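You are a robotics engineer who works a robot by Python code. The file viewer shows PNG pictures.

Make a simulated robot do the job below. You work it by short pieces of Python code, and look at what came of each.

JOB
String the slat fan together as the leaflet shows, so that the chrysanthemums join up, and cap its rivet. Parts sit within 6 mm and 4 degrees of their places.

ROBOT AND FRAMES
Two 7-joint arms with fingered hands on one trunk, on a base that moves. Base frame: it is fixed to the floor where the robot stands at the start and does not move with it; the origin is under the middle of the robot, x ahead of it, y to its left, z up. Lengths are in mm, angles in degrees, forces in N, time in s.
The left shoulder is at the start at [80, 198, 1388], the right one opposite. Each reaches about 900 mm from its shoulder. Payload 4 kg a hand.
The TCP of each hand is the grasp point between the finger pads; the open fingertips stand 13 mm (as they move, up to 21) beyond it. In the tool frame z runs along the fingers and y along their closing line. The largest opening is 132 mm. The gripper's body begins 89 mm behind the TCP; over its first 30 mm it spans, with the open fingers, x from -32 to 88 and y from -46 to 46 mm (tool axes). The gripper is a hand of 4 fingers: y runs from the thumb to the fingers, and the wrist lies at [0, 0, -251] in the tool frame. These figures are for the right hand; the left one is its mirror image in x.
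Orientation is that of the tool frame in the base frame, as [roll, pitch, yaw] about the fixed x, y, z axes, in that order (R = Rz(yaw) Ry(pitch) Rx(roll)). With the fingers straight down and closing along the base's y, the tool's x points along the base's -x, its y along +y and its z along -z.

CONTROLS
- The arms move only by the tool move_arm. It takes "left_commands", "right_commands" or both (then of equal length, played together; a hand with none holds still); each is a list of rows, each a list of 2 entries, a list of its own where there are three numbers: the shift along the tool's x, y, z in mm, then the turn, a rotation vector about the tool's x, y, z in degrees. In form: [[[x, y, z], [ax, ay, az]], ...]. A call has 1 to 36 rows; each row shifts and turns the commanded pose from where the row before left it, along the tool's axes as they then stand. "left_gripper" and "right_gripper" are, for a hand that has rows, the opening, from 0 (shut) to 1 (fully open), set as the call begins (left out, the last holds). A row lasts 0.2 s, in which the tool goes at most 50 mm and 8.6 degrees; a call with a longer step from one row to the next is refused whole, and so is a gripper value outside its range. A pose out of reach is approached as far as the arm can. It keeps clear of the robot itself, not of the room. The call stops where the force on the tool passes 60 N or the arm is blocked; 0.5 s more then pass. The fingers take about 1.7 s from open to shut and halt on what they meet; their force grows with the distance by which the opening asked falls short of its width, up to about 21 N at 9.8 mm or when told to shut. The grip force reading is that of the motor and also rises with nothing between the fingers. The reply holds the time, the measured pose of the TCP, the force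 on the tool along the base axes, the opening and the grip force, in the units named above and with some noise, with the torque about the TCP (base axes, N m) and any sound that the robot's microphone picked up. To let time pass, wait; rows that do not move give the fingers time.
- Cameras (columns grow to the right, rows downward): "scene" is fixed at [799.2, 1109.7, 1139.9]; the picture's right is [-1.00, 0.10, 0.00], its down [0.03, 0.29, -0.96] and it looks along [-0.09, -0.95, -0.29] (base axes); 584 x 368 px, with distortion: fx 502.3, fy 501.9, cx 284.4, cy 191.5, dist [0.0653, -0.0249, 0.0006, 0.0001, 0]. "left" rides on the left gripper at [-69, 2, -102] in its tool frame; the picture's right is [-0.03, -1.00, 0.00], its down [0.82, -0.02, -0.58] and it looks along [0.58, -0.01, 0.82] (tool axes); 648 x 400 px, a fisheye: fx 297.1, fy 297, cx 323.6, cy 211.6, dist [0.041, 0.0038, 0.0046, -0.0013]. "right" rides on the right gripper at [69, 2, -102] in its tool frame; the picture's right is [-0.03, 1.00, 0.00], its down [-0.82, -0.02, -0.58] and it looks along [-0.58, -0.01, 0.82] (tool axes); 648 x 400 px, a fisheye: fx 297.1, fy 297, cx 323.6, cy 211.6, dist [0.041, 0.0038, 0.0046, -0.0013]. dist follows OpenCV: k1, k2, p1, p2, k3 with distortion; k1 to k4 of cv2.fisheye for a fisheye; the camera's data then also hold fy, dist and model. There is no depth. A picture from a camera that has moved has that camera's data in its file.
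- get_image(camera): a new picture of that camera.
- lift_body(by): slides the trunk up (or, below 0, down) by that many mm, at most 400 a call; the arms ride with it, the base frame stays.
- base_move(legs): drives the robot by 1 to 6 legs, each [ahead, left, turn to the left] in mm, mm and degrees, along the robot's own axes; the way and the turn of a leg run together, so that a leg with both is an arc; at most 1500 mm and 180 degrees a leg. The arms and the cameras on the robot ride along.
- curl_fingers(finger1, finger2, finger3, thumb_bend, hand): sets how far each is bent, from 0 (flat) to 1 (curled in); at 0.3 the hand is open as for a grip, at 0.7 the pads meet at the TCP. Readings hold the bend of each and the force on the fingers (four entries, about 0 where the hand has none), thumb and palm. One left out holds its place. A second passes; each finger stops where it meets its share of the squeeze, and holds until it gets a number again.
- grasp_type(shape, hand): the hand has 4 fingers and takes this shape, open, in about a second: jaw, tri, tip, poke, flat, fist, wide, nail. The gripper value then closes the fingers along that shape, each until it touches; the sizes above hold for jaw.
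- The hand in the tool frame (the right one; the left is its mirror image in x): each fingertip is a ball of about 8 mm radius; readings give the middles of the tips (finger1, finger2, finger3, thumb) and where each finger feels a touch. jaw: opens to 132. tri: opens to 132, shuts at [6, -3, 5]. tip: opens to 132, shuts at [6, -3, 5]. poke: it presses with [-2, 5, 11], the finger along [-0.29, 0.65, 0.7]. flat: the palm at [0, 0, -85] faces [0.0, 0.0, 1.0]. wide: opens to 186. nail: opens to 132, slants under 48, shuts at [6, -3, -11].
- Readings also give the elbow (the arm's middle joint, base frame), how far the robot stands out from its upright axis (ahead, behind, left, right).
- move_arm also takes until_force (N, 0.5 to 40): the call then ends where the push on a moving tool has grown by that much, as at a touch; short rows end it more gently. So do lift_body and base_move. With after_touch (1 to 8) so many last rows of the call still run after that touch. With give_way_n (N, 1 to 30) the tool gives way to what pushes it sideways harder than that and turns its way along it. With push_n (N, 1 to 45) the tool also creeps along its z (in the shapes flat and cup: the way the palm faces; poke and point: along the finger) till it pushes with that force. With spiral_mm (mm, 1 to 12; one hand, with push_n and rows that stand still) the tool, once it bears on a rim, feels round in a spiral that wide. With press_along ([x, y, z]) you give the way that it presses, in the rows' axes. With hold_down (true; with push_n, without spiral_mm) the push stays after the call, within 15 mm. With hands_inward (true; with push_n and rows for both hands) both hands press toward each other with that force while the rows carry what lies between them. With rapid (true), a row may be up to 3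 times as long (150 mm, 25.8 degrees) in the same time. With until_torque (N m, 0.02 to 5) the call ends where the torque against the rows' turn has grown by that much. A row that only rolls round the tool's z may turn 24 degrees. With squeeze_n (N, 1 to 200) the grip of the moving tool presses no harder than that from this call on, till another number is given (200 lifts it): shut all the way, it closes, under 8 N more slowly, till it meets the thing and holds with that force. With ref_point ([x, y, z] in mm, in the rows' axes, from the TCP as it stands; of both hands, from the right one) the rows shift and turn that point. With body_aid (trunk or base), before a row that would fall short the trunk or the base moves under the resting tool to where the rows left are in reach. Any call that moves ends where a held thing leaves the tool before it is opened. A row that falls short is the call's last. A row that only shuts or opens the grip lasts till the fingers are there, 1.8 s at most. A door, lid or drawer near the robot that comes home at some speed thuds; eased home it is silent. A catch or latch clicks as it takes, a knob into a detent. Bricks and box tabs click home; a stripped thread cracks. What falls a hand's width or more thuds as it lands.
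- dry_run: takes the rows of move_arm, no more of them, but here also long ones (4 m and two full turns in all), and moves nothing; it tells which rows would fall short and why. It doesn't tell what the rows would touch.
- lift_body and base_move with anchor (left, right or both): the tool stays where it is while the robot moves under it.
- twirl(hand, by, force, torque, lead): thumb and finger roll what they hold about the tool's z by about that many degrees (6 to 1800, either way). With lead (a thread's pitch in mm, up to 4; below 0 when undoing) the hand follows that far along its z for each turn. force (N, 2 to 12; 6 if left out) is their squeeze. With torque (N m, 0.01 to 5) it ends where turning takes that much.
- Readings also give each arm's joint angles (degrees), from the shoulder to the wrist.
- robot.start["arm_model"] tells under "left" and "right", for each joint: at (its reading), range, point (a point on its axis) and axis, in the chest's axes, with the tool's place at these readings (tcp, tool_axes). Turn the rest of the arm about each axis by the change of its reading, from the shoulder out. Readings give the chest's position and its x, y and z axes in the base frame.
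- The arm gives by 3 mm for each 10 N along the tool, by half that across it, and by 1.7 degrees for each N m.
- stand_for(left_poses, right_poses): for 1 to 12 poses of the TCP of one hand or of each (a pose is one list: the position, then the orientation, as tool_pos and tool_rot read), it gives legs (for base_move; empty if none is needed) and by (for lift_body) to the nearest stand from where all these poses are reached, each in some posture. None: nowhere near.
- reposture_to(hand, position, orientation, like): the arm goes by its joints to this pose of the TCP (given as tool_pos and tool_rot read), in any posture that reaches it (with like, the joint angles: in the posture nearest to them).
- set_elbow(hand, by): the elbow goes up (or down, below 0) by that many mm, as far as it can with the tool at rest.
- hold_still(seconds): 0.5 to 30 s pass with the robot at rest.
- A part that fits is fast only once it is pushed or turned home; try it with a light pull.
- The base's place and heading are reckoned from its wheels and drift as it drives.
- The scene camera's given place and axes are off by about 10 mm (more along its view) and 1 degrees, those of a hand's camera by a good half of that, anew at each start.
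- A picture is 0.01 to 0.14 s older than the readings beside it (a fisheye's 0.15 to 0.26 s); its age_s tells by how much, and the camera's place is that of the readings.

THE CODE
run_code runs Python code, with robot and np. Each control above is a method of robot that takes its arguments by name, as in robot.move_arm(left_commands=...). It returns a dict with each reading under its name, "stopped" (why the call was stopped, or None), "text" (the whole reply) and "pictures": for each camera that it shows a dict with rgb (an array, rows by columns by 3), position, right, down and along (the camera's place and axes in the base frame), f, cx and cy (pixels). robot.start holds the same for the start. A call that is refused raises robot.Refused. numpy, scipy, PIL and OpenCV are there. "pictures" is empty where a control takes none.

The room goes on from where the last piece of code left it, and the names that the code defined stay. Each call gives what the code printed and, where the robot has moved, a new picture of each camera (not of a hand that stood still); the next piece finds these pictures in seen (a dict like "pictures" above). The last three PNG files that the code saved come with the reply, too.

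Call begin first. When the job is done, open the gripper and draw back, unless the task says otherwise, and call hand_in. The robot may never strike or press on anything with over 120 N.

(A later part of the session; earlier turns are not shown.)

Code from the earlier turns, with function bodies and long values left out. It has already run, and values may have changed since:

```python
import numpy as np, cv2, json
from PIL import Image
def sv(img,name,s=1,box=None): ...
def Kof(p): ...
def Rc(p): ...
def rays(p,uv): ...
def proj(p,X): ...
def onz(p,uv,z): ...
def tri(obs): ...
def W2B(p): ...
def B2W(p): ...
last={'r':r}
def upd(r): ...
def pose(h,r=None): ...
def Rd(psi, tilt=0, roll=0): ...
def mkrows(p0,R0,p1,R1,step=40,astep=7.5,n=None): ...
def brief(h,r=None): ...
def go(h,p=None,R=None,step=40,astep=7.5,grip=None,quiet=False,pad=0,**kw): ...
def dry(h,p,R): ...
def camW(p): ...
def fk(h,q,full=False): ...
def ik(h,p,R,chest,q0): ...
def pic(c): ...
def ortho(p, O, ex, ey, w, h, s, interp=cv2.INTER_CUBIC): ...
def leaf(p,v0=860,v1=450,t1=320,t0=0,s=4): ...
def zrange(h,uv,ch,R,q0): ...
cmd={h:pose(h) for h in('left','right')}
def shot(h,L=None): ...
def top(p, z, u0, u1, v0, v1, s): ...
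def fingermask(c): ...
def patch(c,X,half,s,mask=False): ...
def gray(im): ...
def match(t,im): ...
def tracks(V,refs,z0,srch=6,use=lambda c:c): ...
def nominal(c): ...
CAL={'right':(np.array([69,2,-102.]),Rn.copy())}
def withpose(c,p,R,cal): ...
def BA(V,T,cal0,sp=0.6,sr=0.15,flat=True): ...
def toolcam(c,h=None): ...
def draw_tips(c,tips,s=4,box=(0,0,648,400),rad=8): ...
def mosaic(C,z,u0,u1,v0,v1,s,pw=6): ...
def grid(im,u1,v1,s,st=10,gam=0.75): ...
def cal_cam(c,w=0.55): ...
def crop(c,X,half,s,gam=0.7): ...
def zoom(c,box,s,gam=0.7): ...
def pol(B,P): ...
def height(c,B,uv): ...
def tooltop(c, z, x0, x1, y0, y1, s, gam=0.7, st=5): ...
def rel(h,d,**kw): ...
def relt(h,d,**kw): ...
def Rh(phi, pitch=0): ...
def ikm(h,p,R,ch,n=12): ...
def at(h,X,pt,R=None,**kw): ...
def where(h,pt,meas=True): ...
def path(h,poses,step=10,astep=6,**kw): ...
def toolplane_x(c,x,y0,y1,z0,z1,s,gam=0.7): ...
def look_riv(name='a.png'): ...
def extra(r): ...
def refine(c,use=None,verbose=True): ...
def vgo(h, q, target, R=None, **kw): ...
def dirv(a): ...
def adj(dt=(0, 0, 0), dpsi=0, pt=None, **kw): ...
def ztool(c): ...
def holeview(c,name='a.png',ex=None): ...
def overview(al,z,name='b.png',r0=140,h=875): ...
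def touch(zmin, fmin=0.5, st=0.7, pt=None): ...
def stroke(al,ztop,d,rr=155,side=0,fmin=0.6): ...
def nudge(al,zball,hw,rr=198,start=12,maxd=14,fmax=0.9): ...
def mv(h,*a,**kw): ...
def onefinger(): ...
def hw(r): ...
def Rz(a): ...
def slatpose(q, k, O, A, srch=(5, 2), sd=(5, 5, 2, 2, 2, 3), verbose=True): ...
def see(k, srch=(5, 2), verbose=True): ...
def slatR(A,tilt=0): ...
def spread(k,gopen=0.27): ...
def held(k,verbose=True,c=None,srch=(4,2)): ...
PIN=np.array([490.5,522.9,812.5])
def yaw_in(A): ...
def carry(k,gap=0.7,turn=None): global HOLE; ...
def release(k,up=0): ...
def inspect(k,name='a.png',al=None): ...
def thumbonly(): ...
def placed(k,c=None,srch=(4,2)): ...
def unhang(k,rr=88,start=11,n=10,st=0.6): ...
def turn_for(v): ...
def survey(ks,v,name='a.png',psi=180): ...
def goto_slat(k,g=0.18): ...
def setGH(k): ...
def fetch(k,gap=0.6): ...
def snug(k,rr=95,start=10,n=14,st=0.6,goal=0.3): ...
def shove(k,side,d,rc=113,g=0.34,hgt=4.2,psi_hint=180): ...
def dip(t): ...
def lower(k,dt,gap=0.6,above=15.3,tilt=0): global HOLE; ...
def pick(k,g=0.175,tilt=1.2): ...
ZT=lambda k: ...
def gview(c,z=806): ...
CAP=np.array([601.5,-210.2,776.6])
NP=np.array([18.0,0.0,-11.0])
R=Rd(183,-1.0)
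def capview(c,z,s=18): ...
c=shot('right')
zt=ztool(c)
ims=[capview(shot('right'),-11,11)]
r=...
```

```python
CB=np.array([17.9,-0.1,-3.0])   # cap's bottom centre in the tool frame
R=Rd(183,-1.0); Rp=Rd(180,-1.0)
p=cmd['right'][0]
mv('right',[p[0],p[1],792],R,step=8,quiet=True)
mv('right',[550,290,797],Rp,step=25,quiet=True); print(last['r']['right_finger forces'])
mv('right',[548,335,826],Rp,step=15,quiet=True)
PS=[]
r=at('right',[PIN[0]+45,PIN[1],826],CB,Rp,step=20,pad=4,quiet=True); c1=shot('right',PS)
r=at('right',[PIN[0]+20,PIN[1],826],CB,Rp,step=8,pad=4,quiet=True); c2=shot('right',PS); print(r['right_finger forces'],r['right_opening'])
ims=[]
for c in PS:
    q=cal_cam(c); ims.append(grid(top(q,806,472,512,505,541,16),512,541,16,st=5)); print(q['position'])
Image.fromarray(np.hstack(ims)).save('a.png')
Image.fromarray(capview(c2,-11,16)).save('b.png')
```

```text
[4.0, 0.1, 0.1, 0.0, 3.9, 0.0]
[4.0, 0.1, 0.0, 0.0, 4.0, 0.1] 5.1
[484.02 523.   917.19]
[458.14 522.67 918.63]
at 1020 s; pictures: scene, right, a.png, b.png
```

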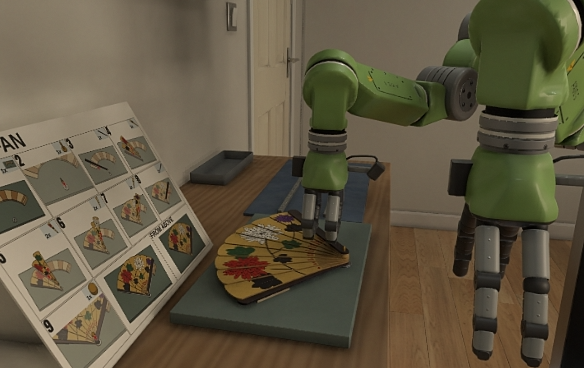

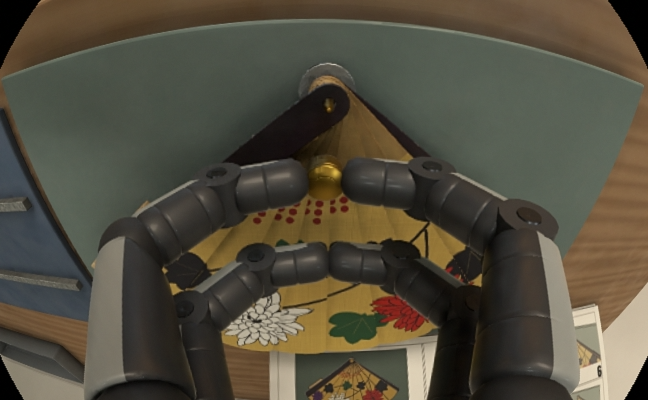

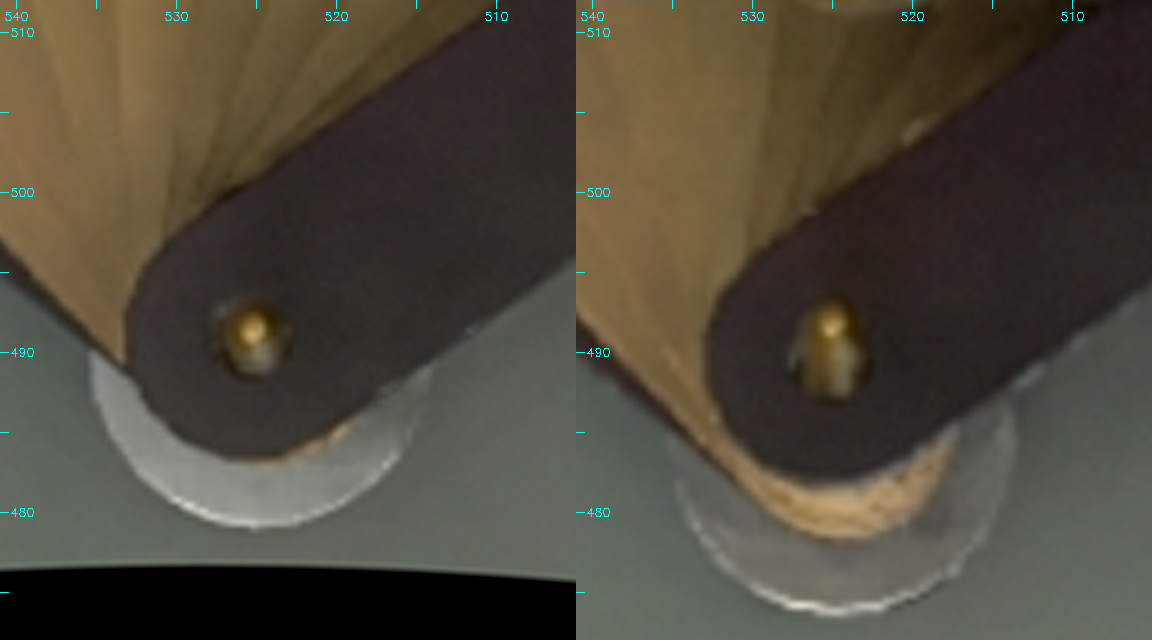

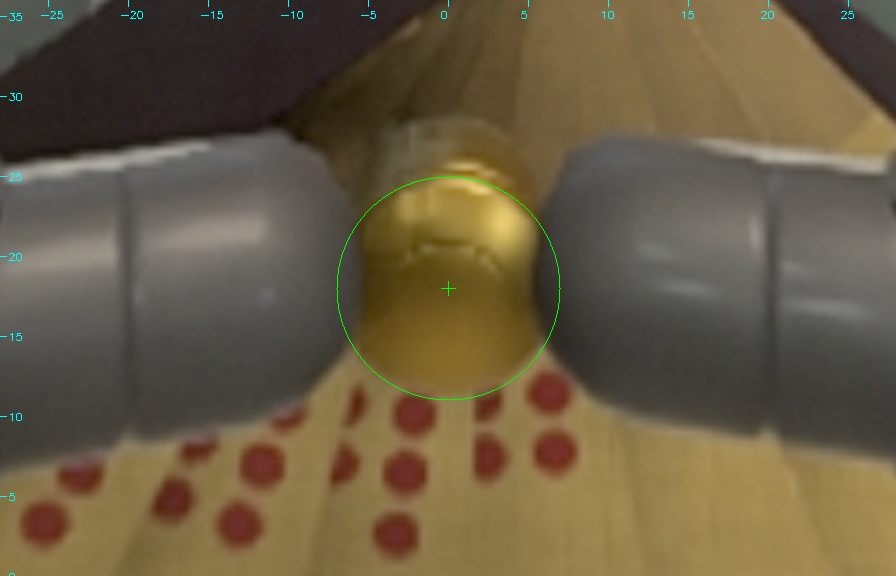

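```python
CB=np.array([18.2,0.0,-3.0]); PN=np.array([490.2,525.1])
r=at('right',[PN[0]+12,PN[1],821],CB,Rp,step=5,pad=4,quiet=True); c3=shot('right',PS); w3=[where('right',CB)]
for i in range(3): upd(robot.hold_still(seconds=0.5)); w3.append(where('right',CB))
print(np.mean(w3,0), cmd['right'][0]+cmd['right'][1]@CB)
def pinview(c,zb):
    # planes: guard top, in a frame with the cap's axis at the cross
    p,R=c['tcp']; R=c['meas'][1]
    X=np.array([0,0,zb]); q=withpose(c,X-R@CB,R,CAL['right'])
    im=grid(top(q,806,-28,14,-18,18,16),14,18,16,st=5)
    return im
zb=np.mean(w3,0)[2]
Image.fromarray(np.hstack([pinview(c2,826),pinview(c3,zb)])).save('a.png')
```

```text
[503.79 524.43 819.95] [502.68 524.91 820.69]
at 1023 s; pictures: scene, right, a.png
```

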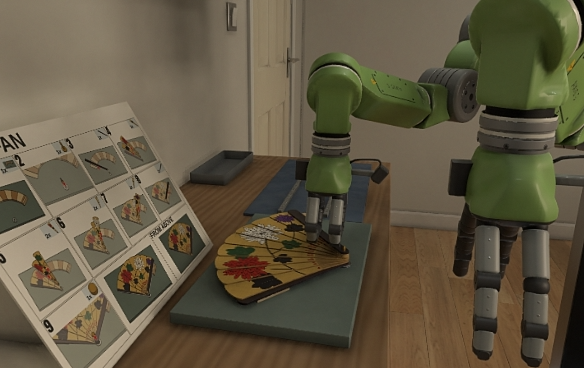

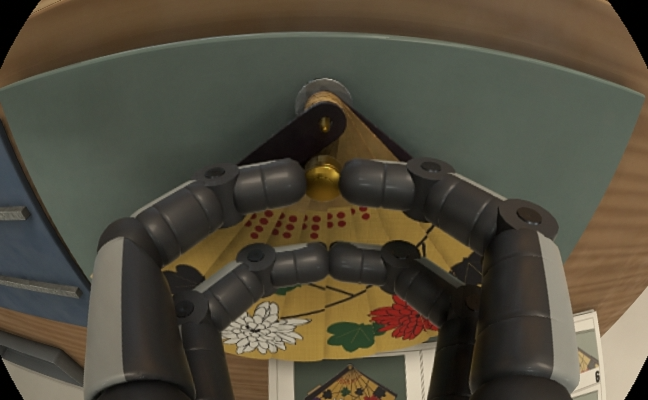

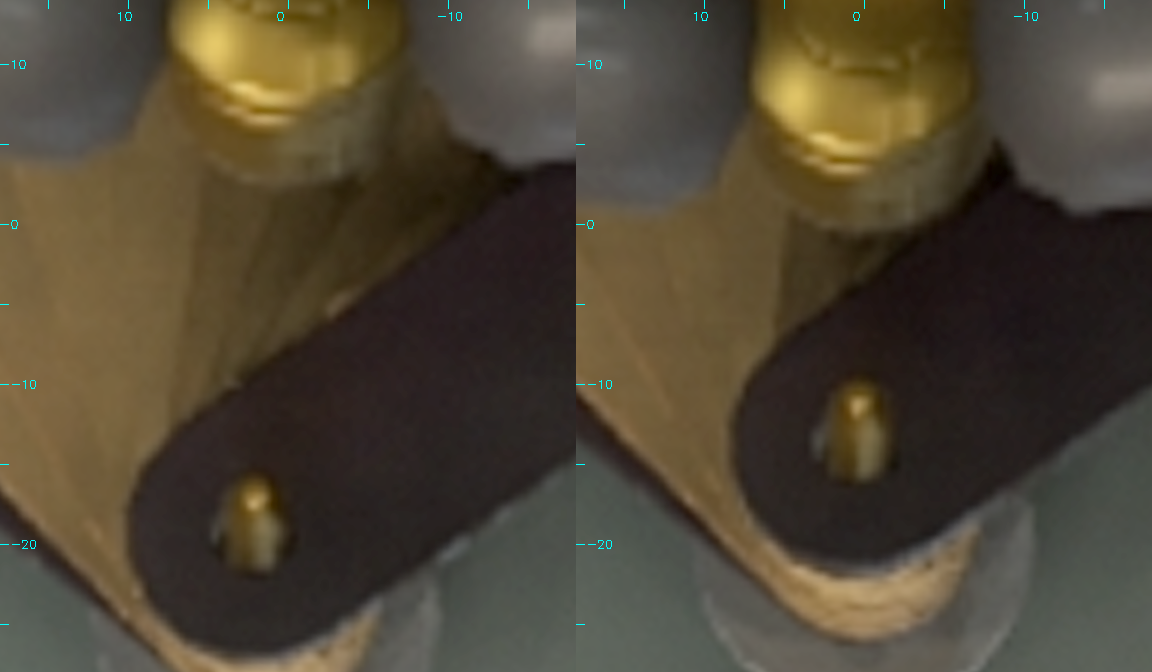

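```python
def meanw(n=3):
    w=[where('right',CB)]
    for i in range(n): upd(robot.hold_still(seconds=0.5)); w.append(where('right',CB))
    return np.mean(w,0)
r=rel('right',[-13.9,0.8,-2],step=5,pad=4,quiet=True); w=meanw(); print(w,r['right_finger forces'])
c4=shot('right',PS)
Image.fromarray(np.hstack([pinview(c4,w[2]),cv2.resize(capview(c4,-11,12)[::-1,::-1],(1045,672))])).save('a.png')
```

```text
[490.55 526.14 819.55] [3.9, 0.0, 0.0, 0.1, 3.9, 0.0]
at 1026 s; pictures: scene, right, a.png
```

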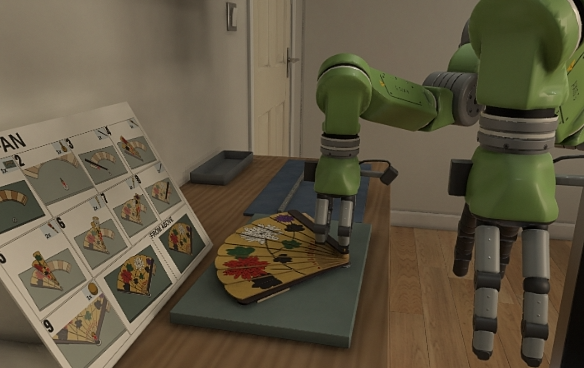

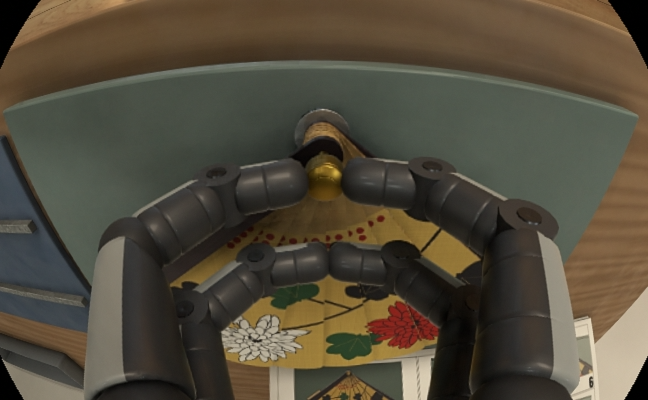

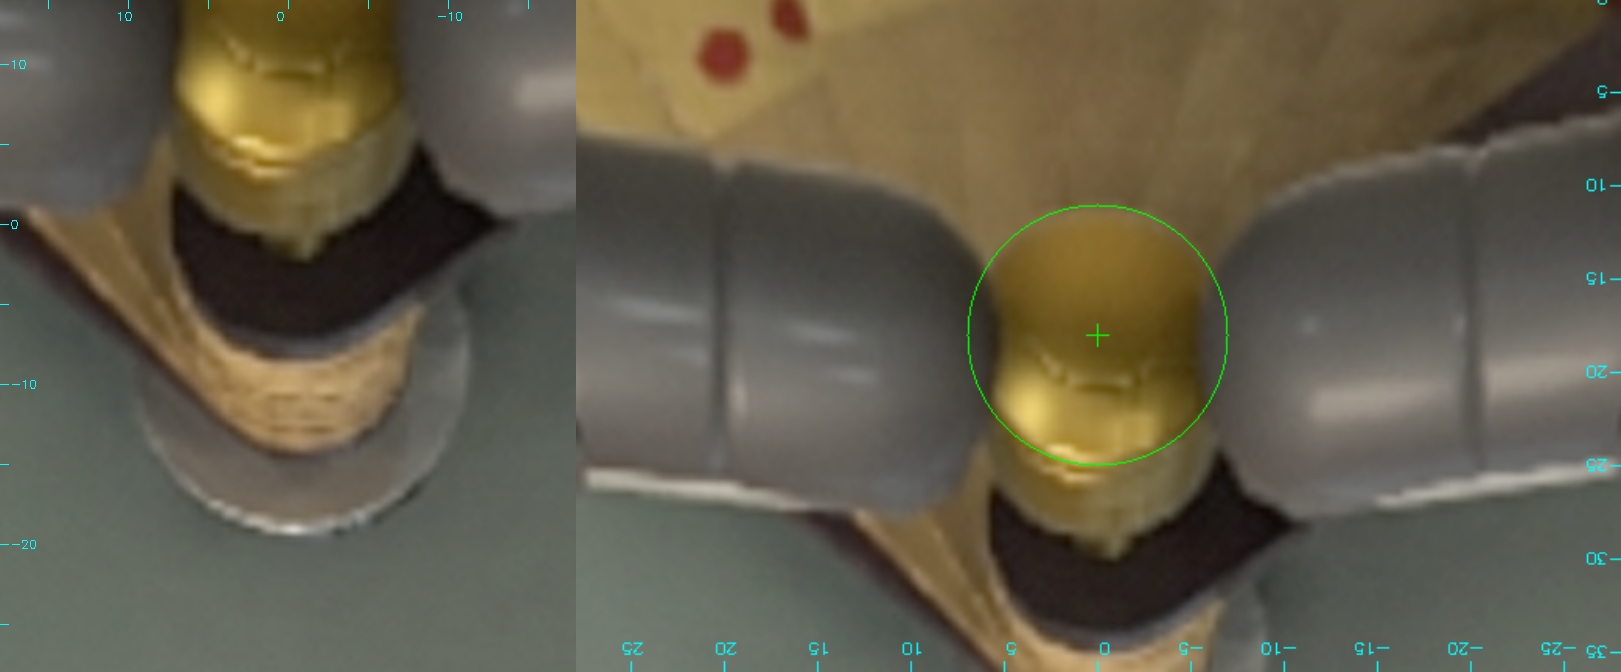

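```python
r=rel('right',[0.2,-0.2,-3],step=1.5,pad=3,quiet=True)
ims=[]
for i in range(12):
    r=rel('right',[0,0,-1.0],pad=3,quiet=True); zc=(cmd['right'][0]+cmd['right'][1]@CB)[2]
    print('%.1f'%zc,where('right',CB),r['right_mean force'],r['right_finger forces'],extra(r))
    stop=r['right_mean force'][2]>1.5 or np.hypot(*r['right_mean force'][:2])>2.5 or zc<806.5
    if i%2==0 or stop: ims.append(capview(shot('right'),-11,11)[:,120:-120])
    if stop: break
Image.fromarray(np.hstack(ims)).save('a.png')
```

```text
814.5 [488.99 524.46 813.95] [-0.1, 0.02, -0.17] [3.9, 0.1, 0.0, 0.1, 3.9, 0.0] []
813.6 [489.96 526.34 813.75] [0.08, 0.15, -0.57] [3.9, 0.0, 0.0, 0.1, 3.9, 0.1] []
812.6 [490.13 524.82 812.55] [0.23, -0.26, -0.34] [3.9, 0.0, 0.1, 0.0, 3.8, 0.1] []
811.2 [489.44 525.34 810.45] [0.19, -0.17, -0.05] [3.9, 0.1, 0.0, 0.0, 3.8, 0.1] []
810.2 [488.81 525.35 810.15] [0.18, 0.01, -0.11] [3.9, 0.0, 0.0, 0.1, 3.9, 0.0] []
809.5 [489.64 525.71 810.15] [-0.11, -0.46, -0.07] [3.8, 0.1, 0.0, 0.0, 3.9, 0.0] []
808.6 [488.84 524.94 808.85] [0.36, 0.13, -0.09] [3.9, 0.0, 0.0, 0.0, 3.8, 0.0] []
807.7 [488.04 526.78 807.85] [0.24, -0.01, -0.24] [3.6, 0.0, 0.0, 0.0, 3.8, 0.1] []
806.7 [489.13 525.66 806.75] [0.18, 0.03, 0.41] [3.8, 0.1, 0.1, 0.0, 3.8, 0.1] []
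['heard: snap']
805.7 [489.38 525.53 807.05] [-0.24, -0.21, 2.88] [3.7, 0.0, 0.0, 0.0, 4.2, 0.1] ['heard: snap']
at 1037 s; pictures: scene, right
```

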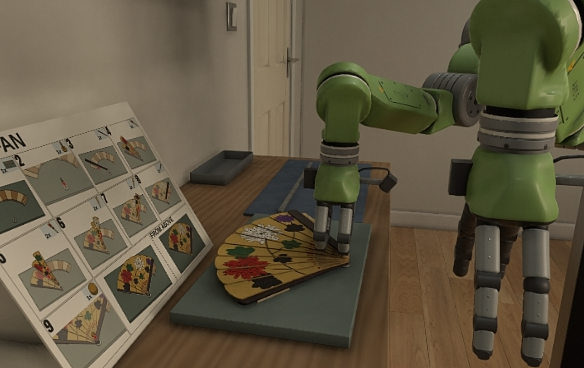

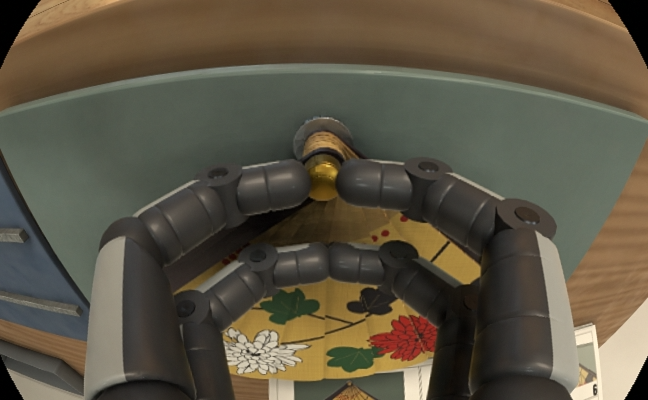

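```python
for i in range(6):
    r=rel('right',[0,0,0.5],pad=3,quiet=True)
    print(where('right',CB),r['right_mean force'],r['right_finger forces'],extra(r))
    if r['right_mean force'][2]<-1.3: break
c=shot('right'); Image.fromarray(capview(c,-11,16)).save('a.png')
```

```text
[489.39 525.53 807.18] [0.52, -0.62, 3.52] [3.7, 0.1, 0.0, 0.1, 4.0, 0.1] []
[490.09 526.56 807.45] [0.19, -0.86, 3.76] [4.2, 0.0, 0.0, 0.0, 4.2, 0.0] []
[490.09 526.56 807.45] [1.49, 0.22, 3.28] [4.4, 0.0, 0.1, 0.1, 3.8, 0.0] []
[490.16 526.72 807.98] [-0.18, 0.69, 2.84] [3.9, 0.1, 0.1, 0.1, 3.7, 0.1] []
[489.71 526.16 808.85] [-0.21, 0.61, 0.99] [3.5, 0.0, 0.1, 0.0, 2.9, 0.1] []
[489.74 526.06 808.95] [-0.46, 0.53, 0.49] [3.4, 0.0, 0.0, 0.0, 2.6, 0.0] []
at 1042 s; pictures: scene, a.png
```

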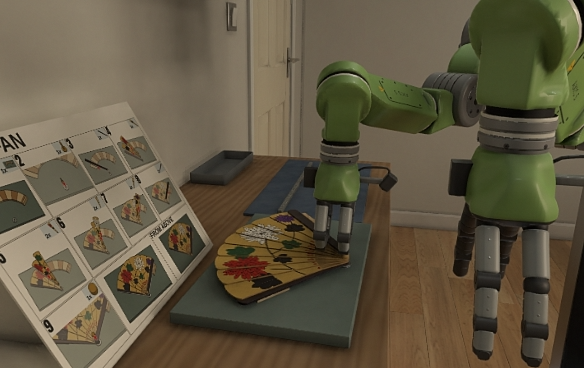

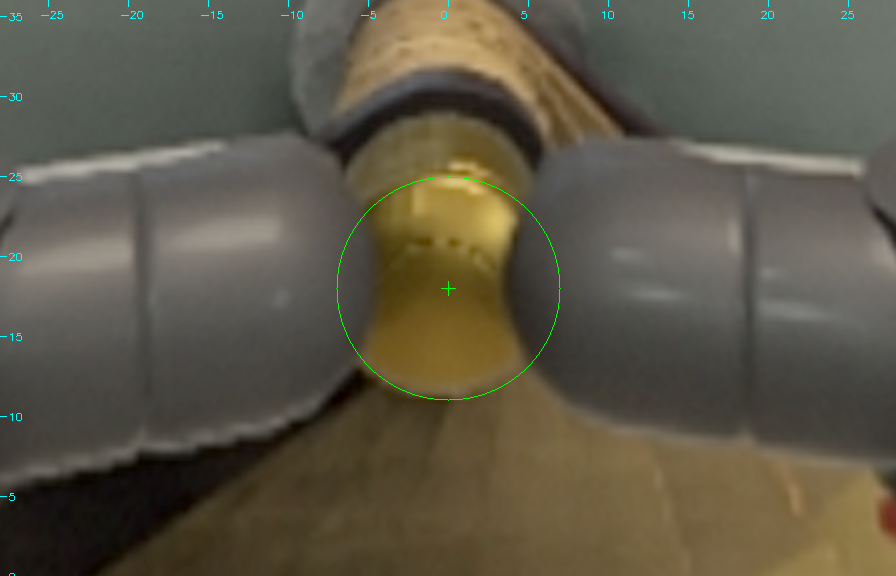

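```python
for i in range(6):
    r=rel('right',[0,0,0.5],pad=3,quiet=True)
    print(where('right',CB),r['right_mean force'],r['right_finger forces'],extra(r))
    if r['right_mean force'][2]<-1.2 or max(r['right_finger forces'])<1: break
c=shot('right'); Image.fromarray(capview(c,-11,16)).save('a.png')
```

```text
[489.1  525.75 809.82] [-0.4, 1.11, -1.84] [3.0, 0.1, 0.1, 0.0, 2.4, 0.0] []
at 1043 s; pictures: scene, a.png
```

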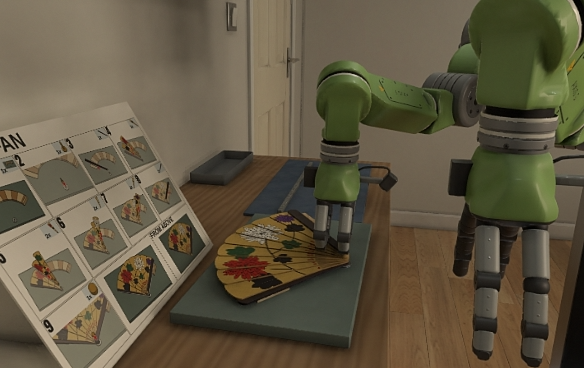

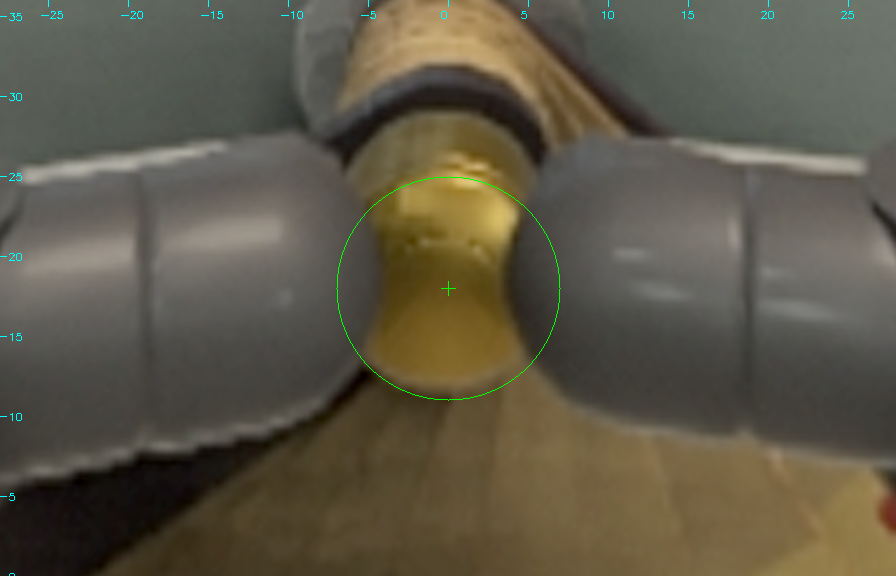

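```python
r=mv('right',grip=0.2,pad=5,quiet=True); print(r['right_finger forces'],r['right_opening'])
rel('right',[0,0,45],step=8,quiet=True)
r=upd(robot.grasp_type(shape='jaw',hand='right'))
X=np.r_[PN,0]-dirv(10)*55
r=mv('right',[X[0],X[1],860],Rd(185),grip=1,pad=2,quiet=True)
r=mv('right',[X[0],X[1],828],Rd(185),pad=4,quiet=True)
c=shot('right'); q=cal_cam(c); px=proj(q,np.r_[PN,800])[0]; x,y=int(px[0]),int(px[1])
for zz in (780.3,785,806,807,814,815): print(zz,proj(q,np.r_[PN,zz]))
Image.fromarray(zoom(c,(x-42,y-40,x+42,y+40),11)[::-1,::-1]).save('a.png')
s=pic('scene'); Image.fromarray(s['rgb']).crop((305,215,370,280)).resize((780,780),Image.BICUBIC).save('b.png')
```

```text
[0.0, 0.0, 0.0, 0.1, 0.0, 0.0] 25.2
780.3 [[333.15 237.18]]
785 [[333.41 242.01]]
806 [[334.64 266.03]]
807 [[334.7  267.28]]
814 [[335.16 276.34]]
815 [[335.23 277.68]]
at 1051 s; pictures: scene, right, a.png, b.png
```

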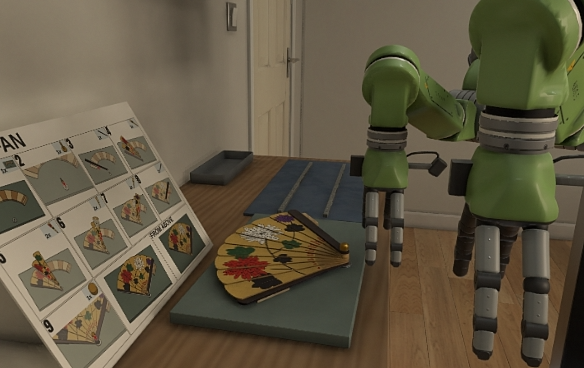

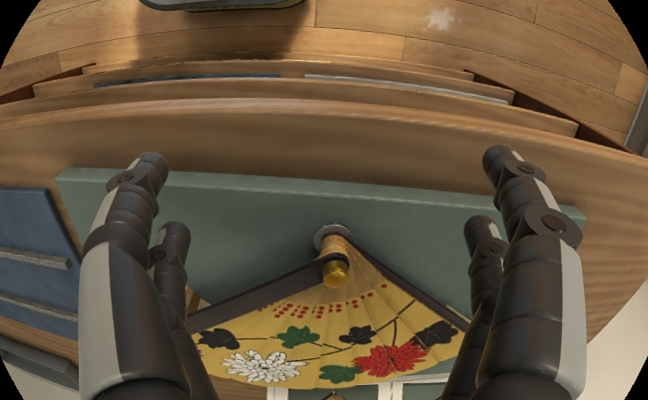

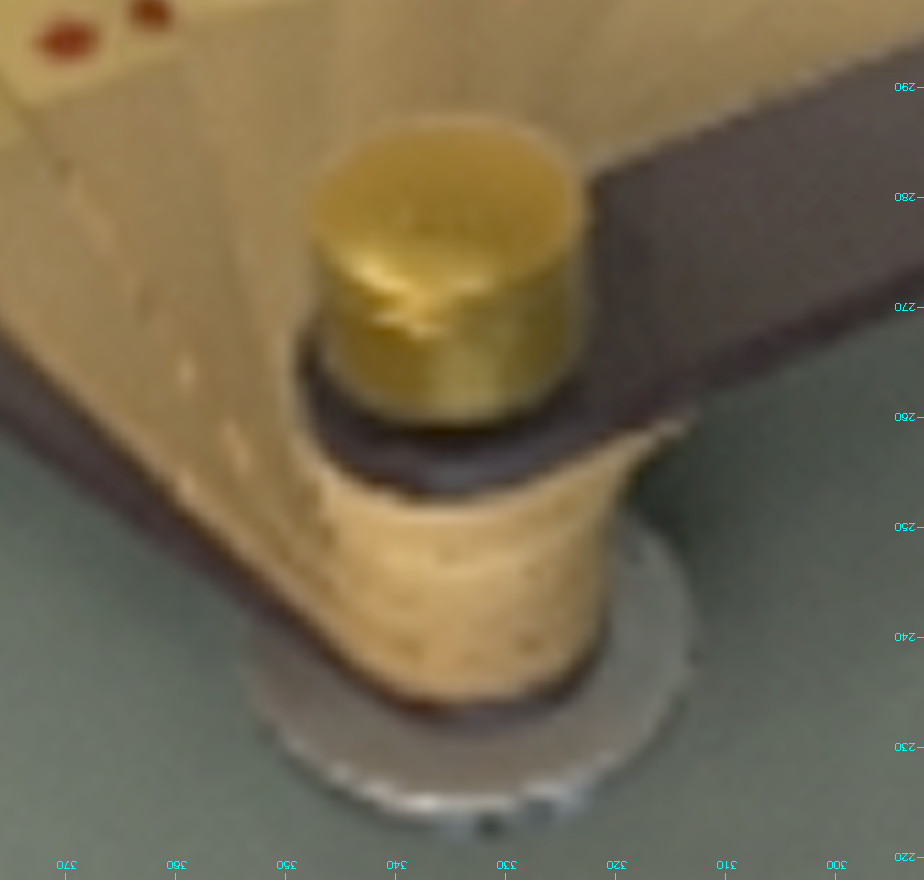

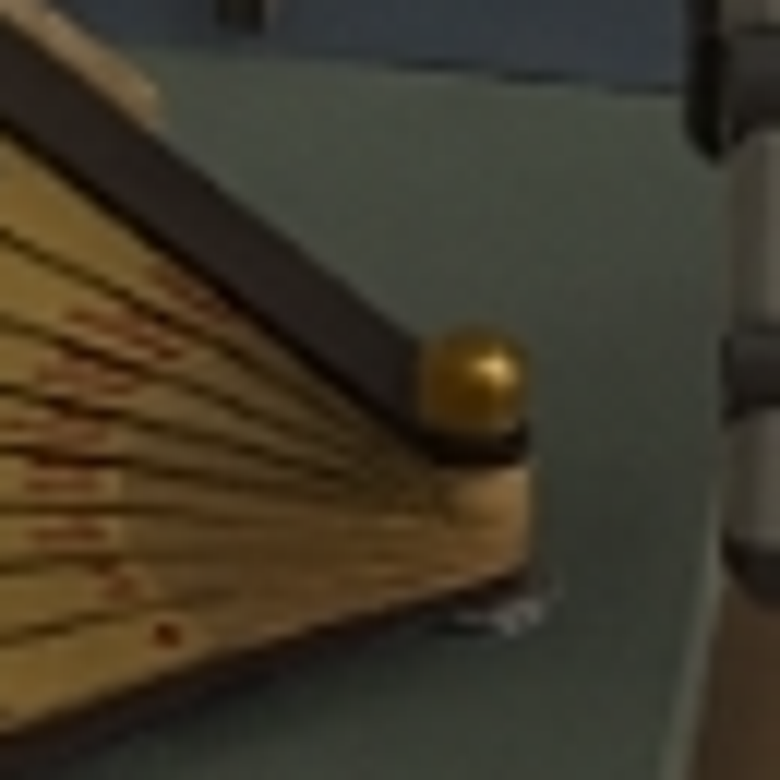

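```python
cA=c
mv('right',np.r_[cmd['right'][0][:2],865],quiet=True)
FP=np.array([18.2,0.0,13.3])
r=at('right',np.r_[489.8,525.8,840],FP,Rd(180),grip=0.0,pad=8,quiet=True)
r=at('right',np.r_[489.8,525.8,820],FP,Rd(180),step=6,pad=3,quiet=True); print(r['right_opening'],r['right_finger forces'])
for i in range(14):
    r=rel('right',[0,0,-0.8],pad=3,quiet=True)
    print(where('right',FP),r['right_mean force'],r['right_finger forces'],extra(r))
    if r['right_mean force'][2]>8: break
cP=shot('right')
rel('right',[0,0,8],step=2,quiet=True); rel('right',[0,0,40],step=12,quiet=True)
r=mv('right',[X[0],X[1],860],Rd(185),grip=1,pad=4,quiet=True)
r=mv('right',[X[0],X[1],828],Rd(185),pad=4,quiet=True)
c=shot('right')
Image.fromarray(np.hstack([zoom(k,(x-30,y-40,x+30,y+40),10)[::-1,::-1] for k in (cA,c)])).save('a.png')
Image.fromarray(capview(cP,13,14)).save('b.png')
```

```text
14.7 [0.0, 0.1, 0.1, 0.0, 0.0, 0.0]
[490.   524.89 819.9 ] [0.27, 0.04, 0.42] [0.0, 0.1, 0.0, 0.0, 0.0, 0.0] []
[490.09 524.92 819.6 ] [-0.02, 0.3, 1.38] [0.0, 0.1, 0.0, 0.1, 0.0, 0.0] []
[490.09 524.92 819.5 ] [-0.41, 0.61, 1.78] [0.0, 0.1, 0.0, 0.0, 0.1, 0.1] []
[489.44 526.06 818.5 ] [-0.22, 0.56, 4.26] [0.0, 0.0, 0.0, 0.0, 0.0, 0.0] []
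[489.62 526.69 818.03] [-0.2, 0.77, 5.57] [0.1, 0.0, 0.0, 0.1, 0.0, 0.0] []
[489.62 526.69 818.03] [-0.85, 0.12, 6.12] [0.1, 0.0, 0.0, 0.0, 0.1, 0.0] []
[489.39 526.52 817.9 ] [0.18, 1.55, 6.75] [0.0, 0.1, 0.0, 0.0, 0.2, 0.0] []
[489.94 526.71 818.33] [-1.0, 0.94, 7.71] [0.1, 0.0, 0.0, 0.1, 0.0, 0.0] []
[490.26 527.02 818.13] [-0.83, 1.58, 9.44] [0.1, 0.1, 0.0, 0.0, 0.0, 0.0] []
at 1069 s; pictures: scene, a.png, b.png
```

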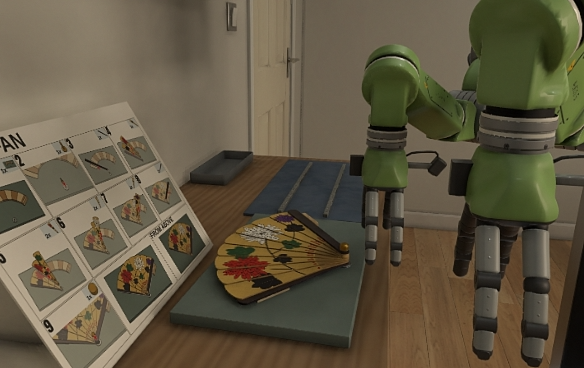

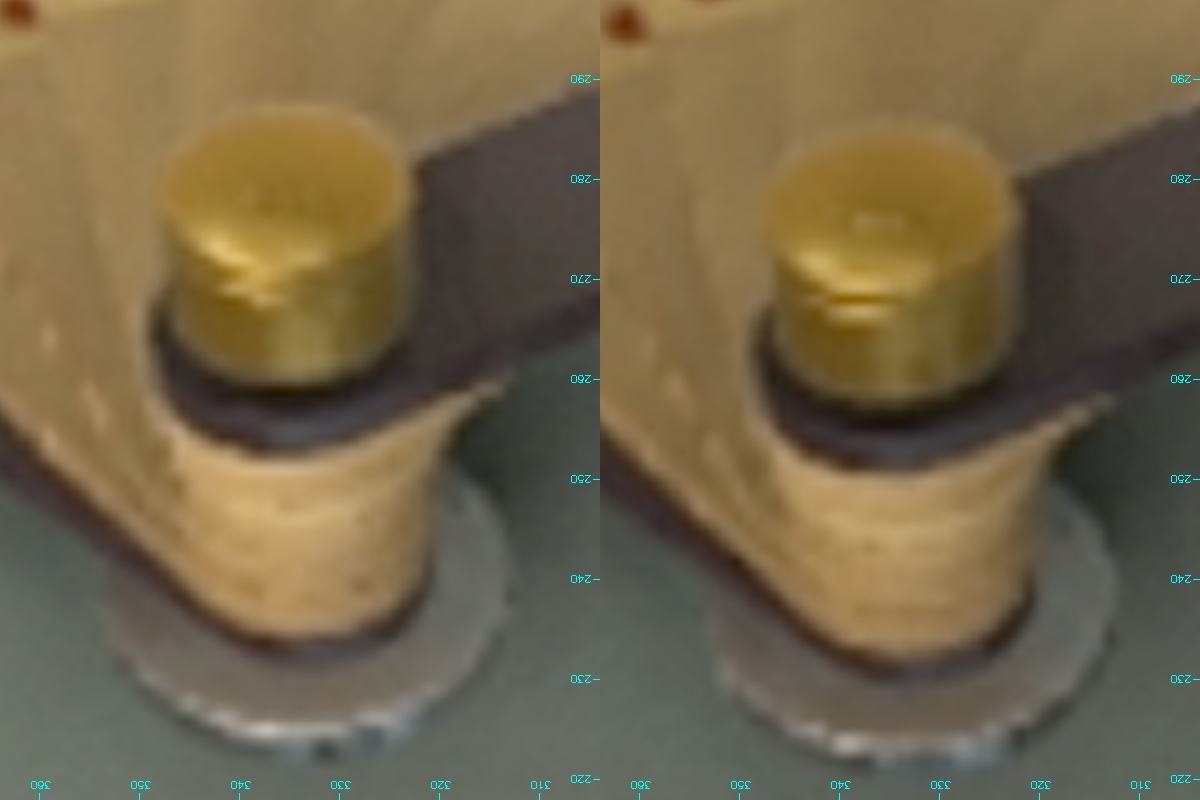

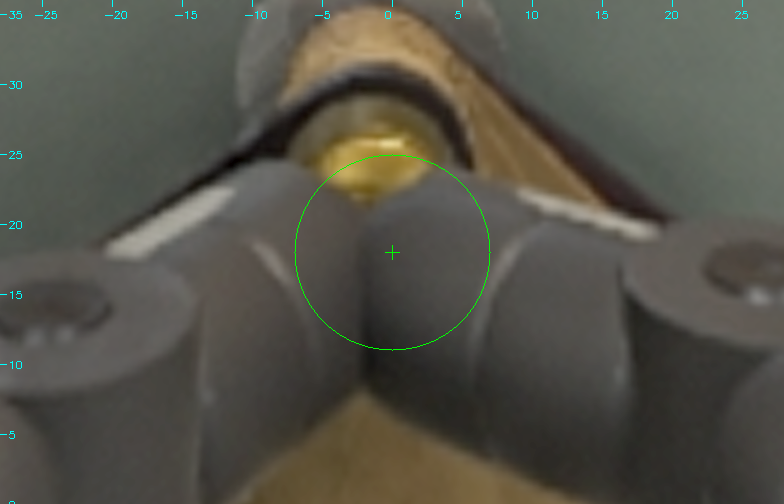

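```python
mv('right',np.r_[cmd['right'][0][:2],900],quiet=True)
r=mv('right',[620,523,985],Rd(178),pad=4,quiet=True)
c=shot('right'); q=cal_cam(c)
Image.fromarray(grid(top(q,797,465,715,335,705,3.3),715,705,3.3)).save('a.png')
r=mv('right',[650,560,930],Rd(178,-8),pad=4,quiet=True)
c2=shot('right'); Image.fromarray(zoom(c2,(220,130,480,400),4)[::-1,::-1]).save('b.png')
```

```text
cmd reset ['right hand out of reach, approached as far as the arm can: row 2 (row 2: the arm is stretched; short by 19.0 mm and 2.0 degrees)']
Traceback (most recent call last):
  File "code128", line 5, in <module>
    r=mv('right',[650,560,930],Rd(178,-8),pad=4,quiet=True)
  File "code61", line 5, in mv
    if 'out of reach' in r['text']: raise RuntimeError('out of reach')
                                    ^^^^^^^^^^^^^^^^^^^^^^^^^^^^^^^^^^
RuntimeError: out of reach
at 1074 s; pictures: scene, right, a.png
```

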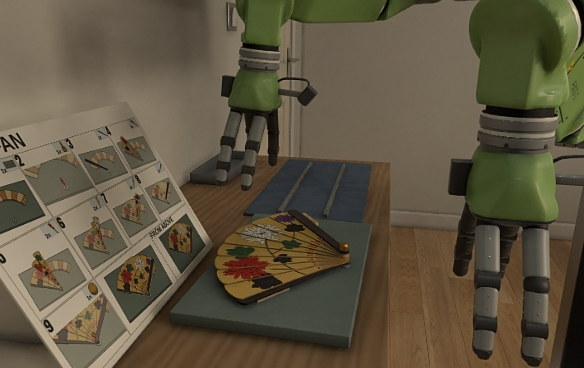

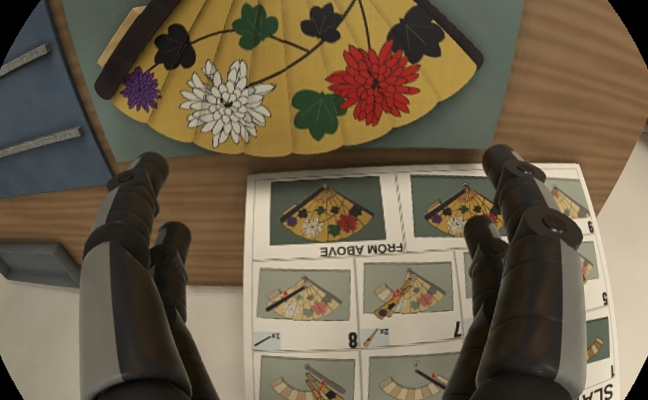

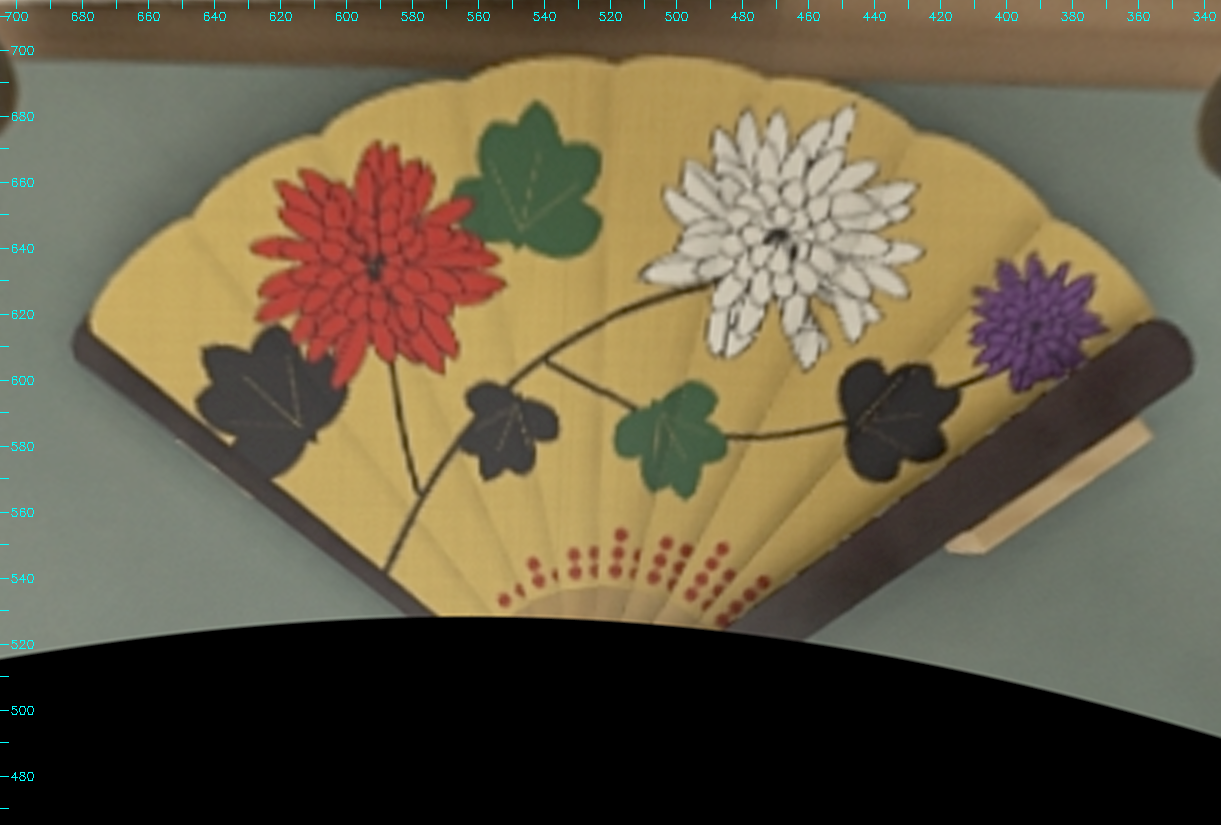

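```python
c2=shot('right'); Image.fromarray(zoom(c2,(255,165,400,265),8)[::-1,::-1]).save('b.png')
r=mv('right',[545,500,975],Rd(178),pad=4,quiet=True)
c=shot('right'); q=cal_cam(c)
Image.fromarray(grid(top(q,797,465,715,335,705,3.3),715,705,3.3)).save('a.png')
r=mv('right',[400,150,960],Rd(180),grip=1,pad=3,quiet=True)
r=upd(robot.hold_still(seconds=2)); print(pose('right')[0],pose('left')[0],r['right_opening'],r['left_opening'],extra(r))
```

```text
cmd reset ['right hand out of reach, approached as far as the arm can: row 6 (row 6: joint 3, 6 at its end (1 is at the shoulder); short by 28.0 mm and 0.0 degrees)']
Traceback (most recent call last):
  File "code129", line 5, in <module>
    r=mv('right',[400,150,960],Rd(180),grip=1,pad=3,quiet=True)
  File "code61", line 5, in mv
    if 'out of reach' in r['text']: raise RuntimeError('out of reach')
                                    ^^^^^^^^^^^^^^^^^^^^^^^^^^^^^^^^^^
RuntimeError: out of reach
at 1078 s; pictures: scene, right, b.png, a.png
```

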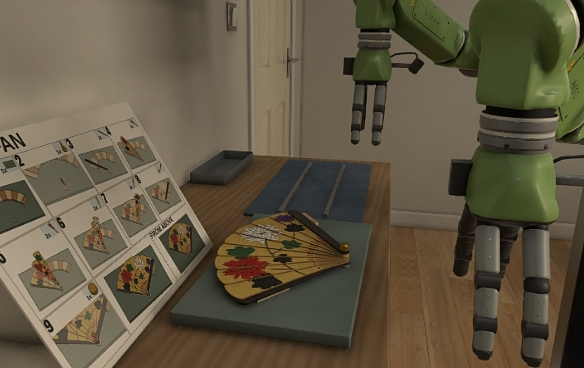

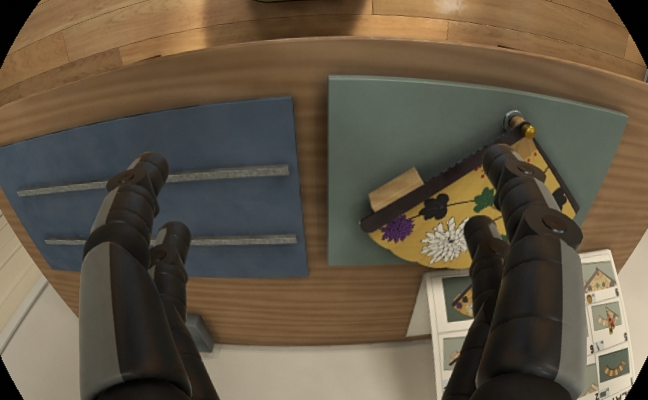

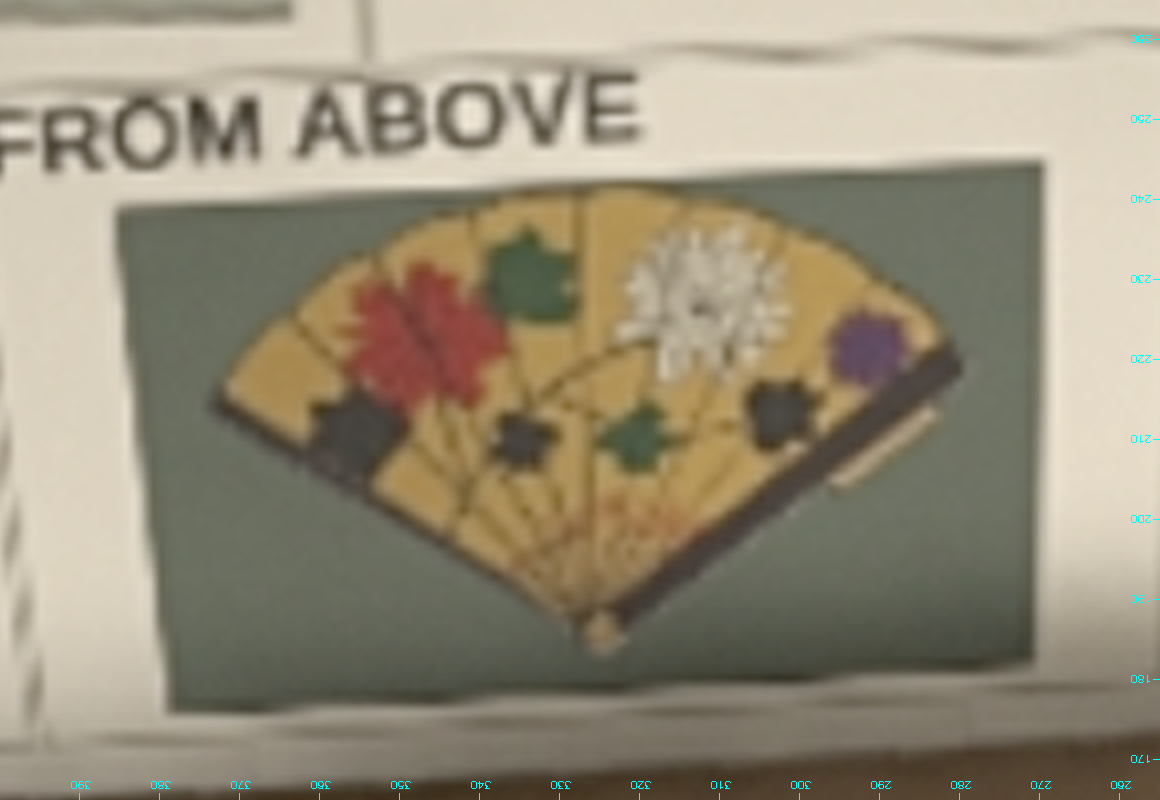

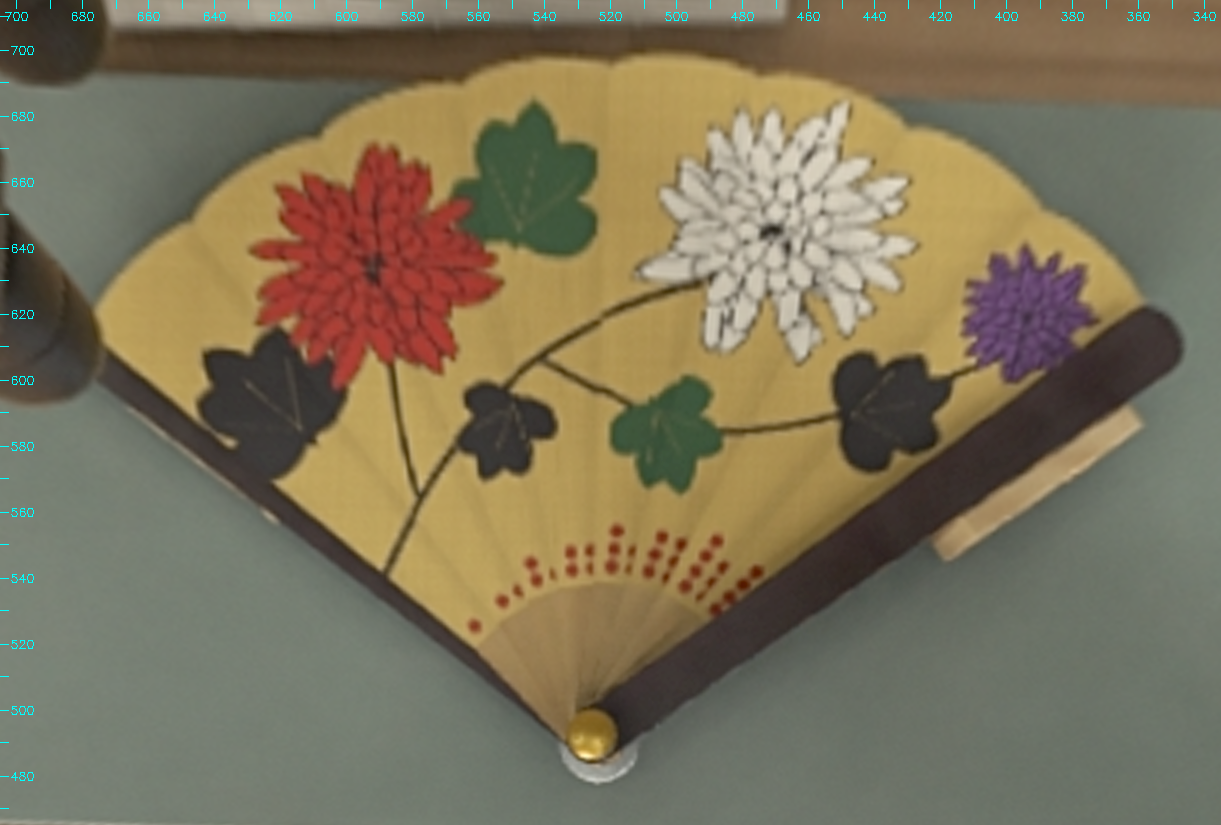

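```python
r=upd(robot.hold_still(seconds=3)); print(pose('right')[0],pose('left')[0],r['right_opening'],r['left_opening'],r['right_mean force'],r['left_mean force'],extra(r))
s=pic('scene'); Image.fromarray(s['rgb']).crop((150,130,410,355)).resize((1040,900),Image.BICUBIC).save('a.png')
```

```text
[470.35 315.38 967.2 ] [328.77 823.88 899.4 ] 132.0 131.6 [0.16, 0.02, -0.03] [0.15, 0.0, -0.14] []
at 1081 s; pictures: scene, a.png
```

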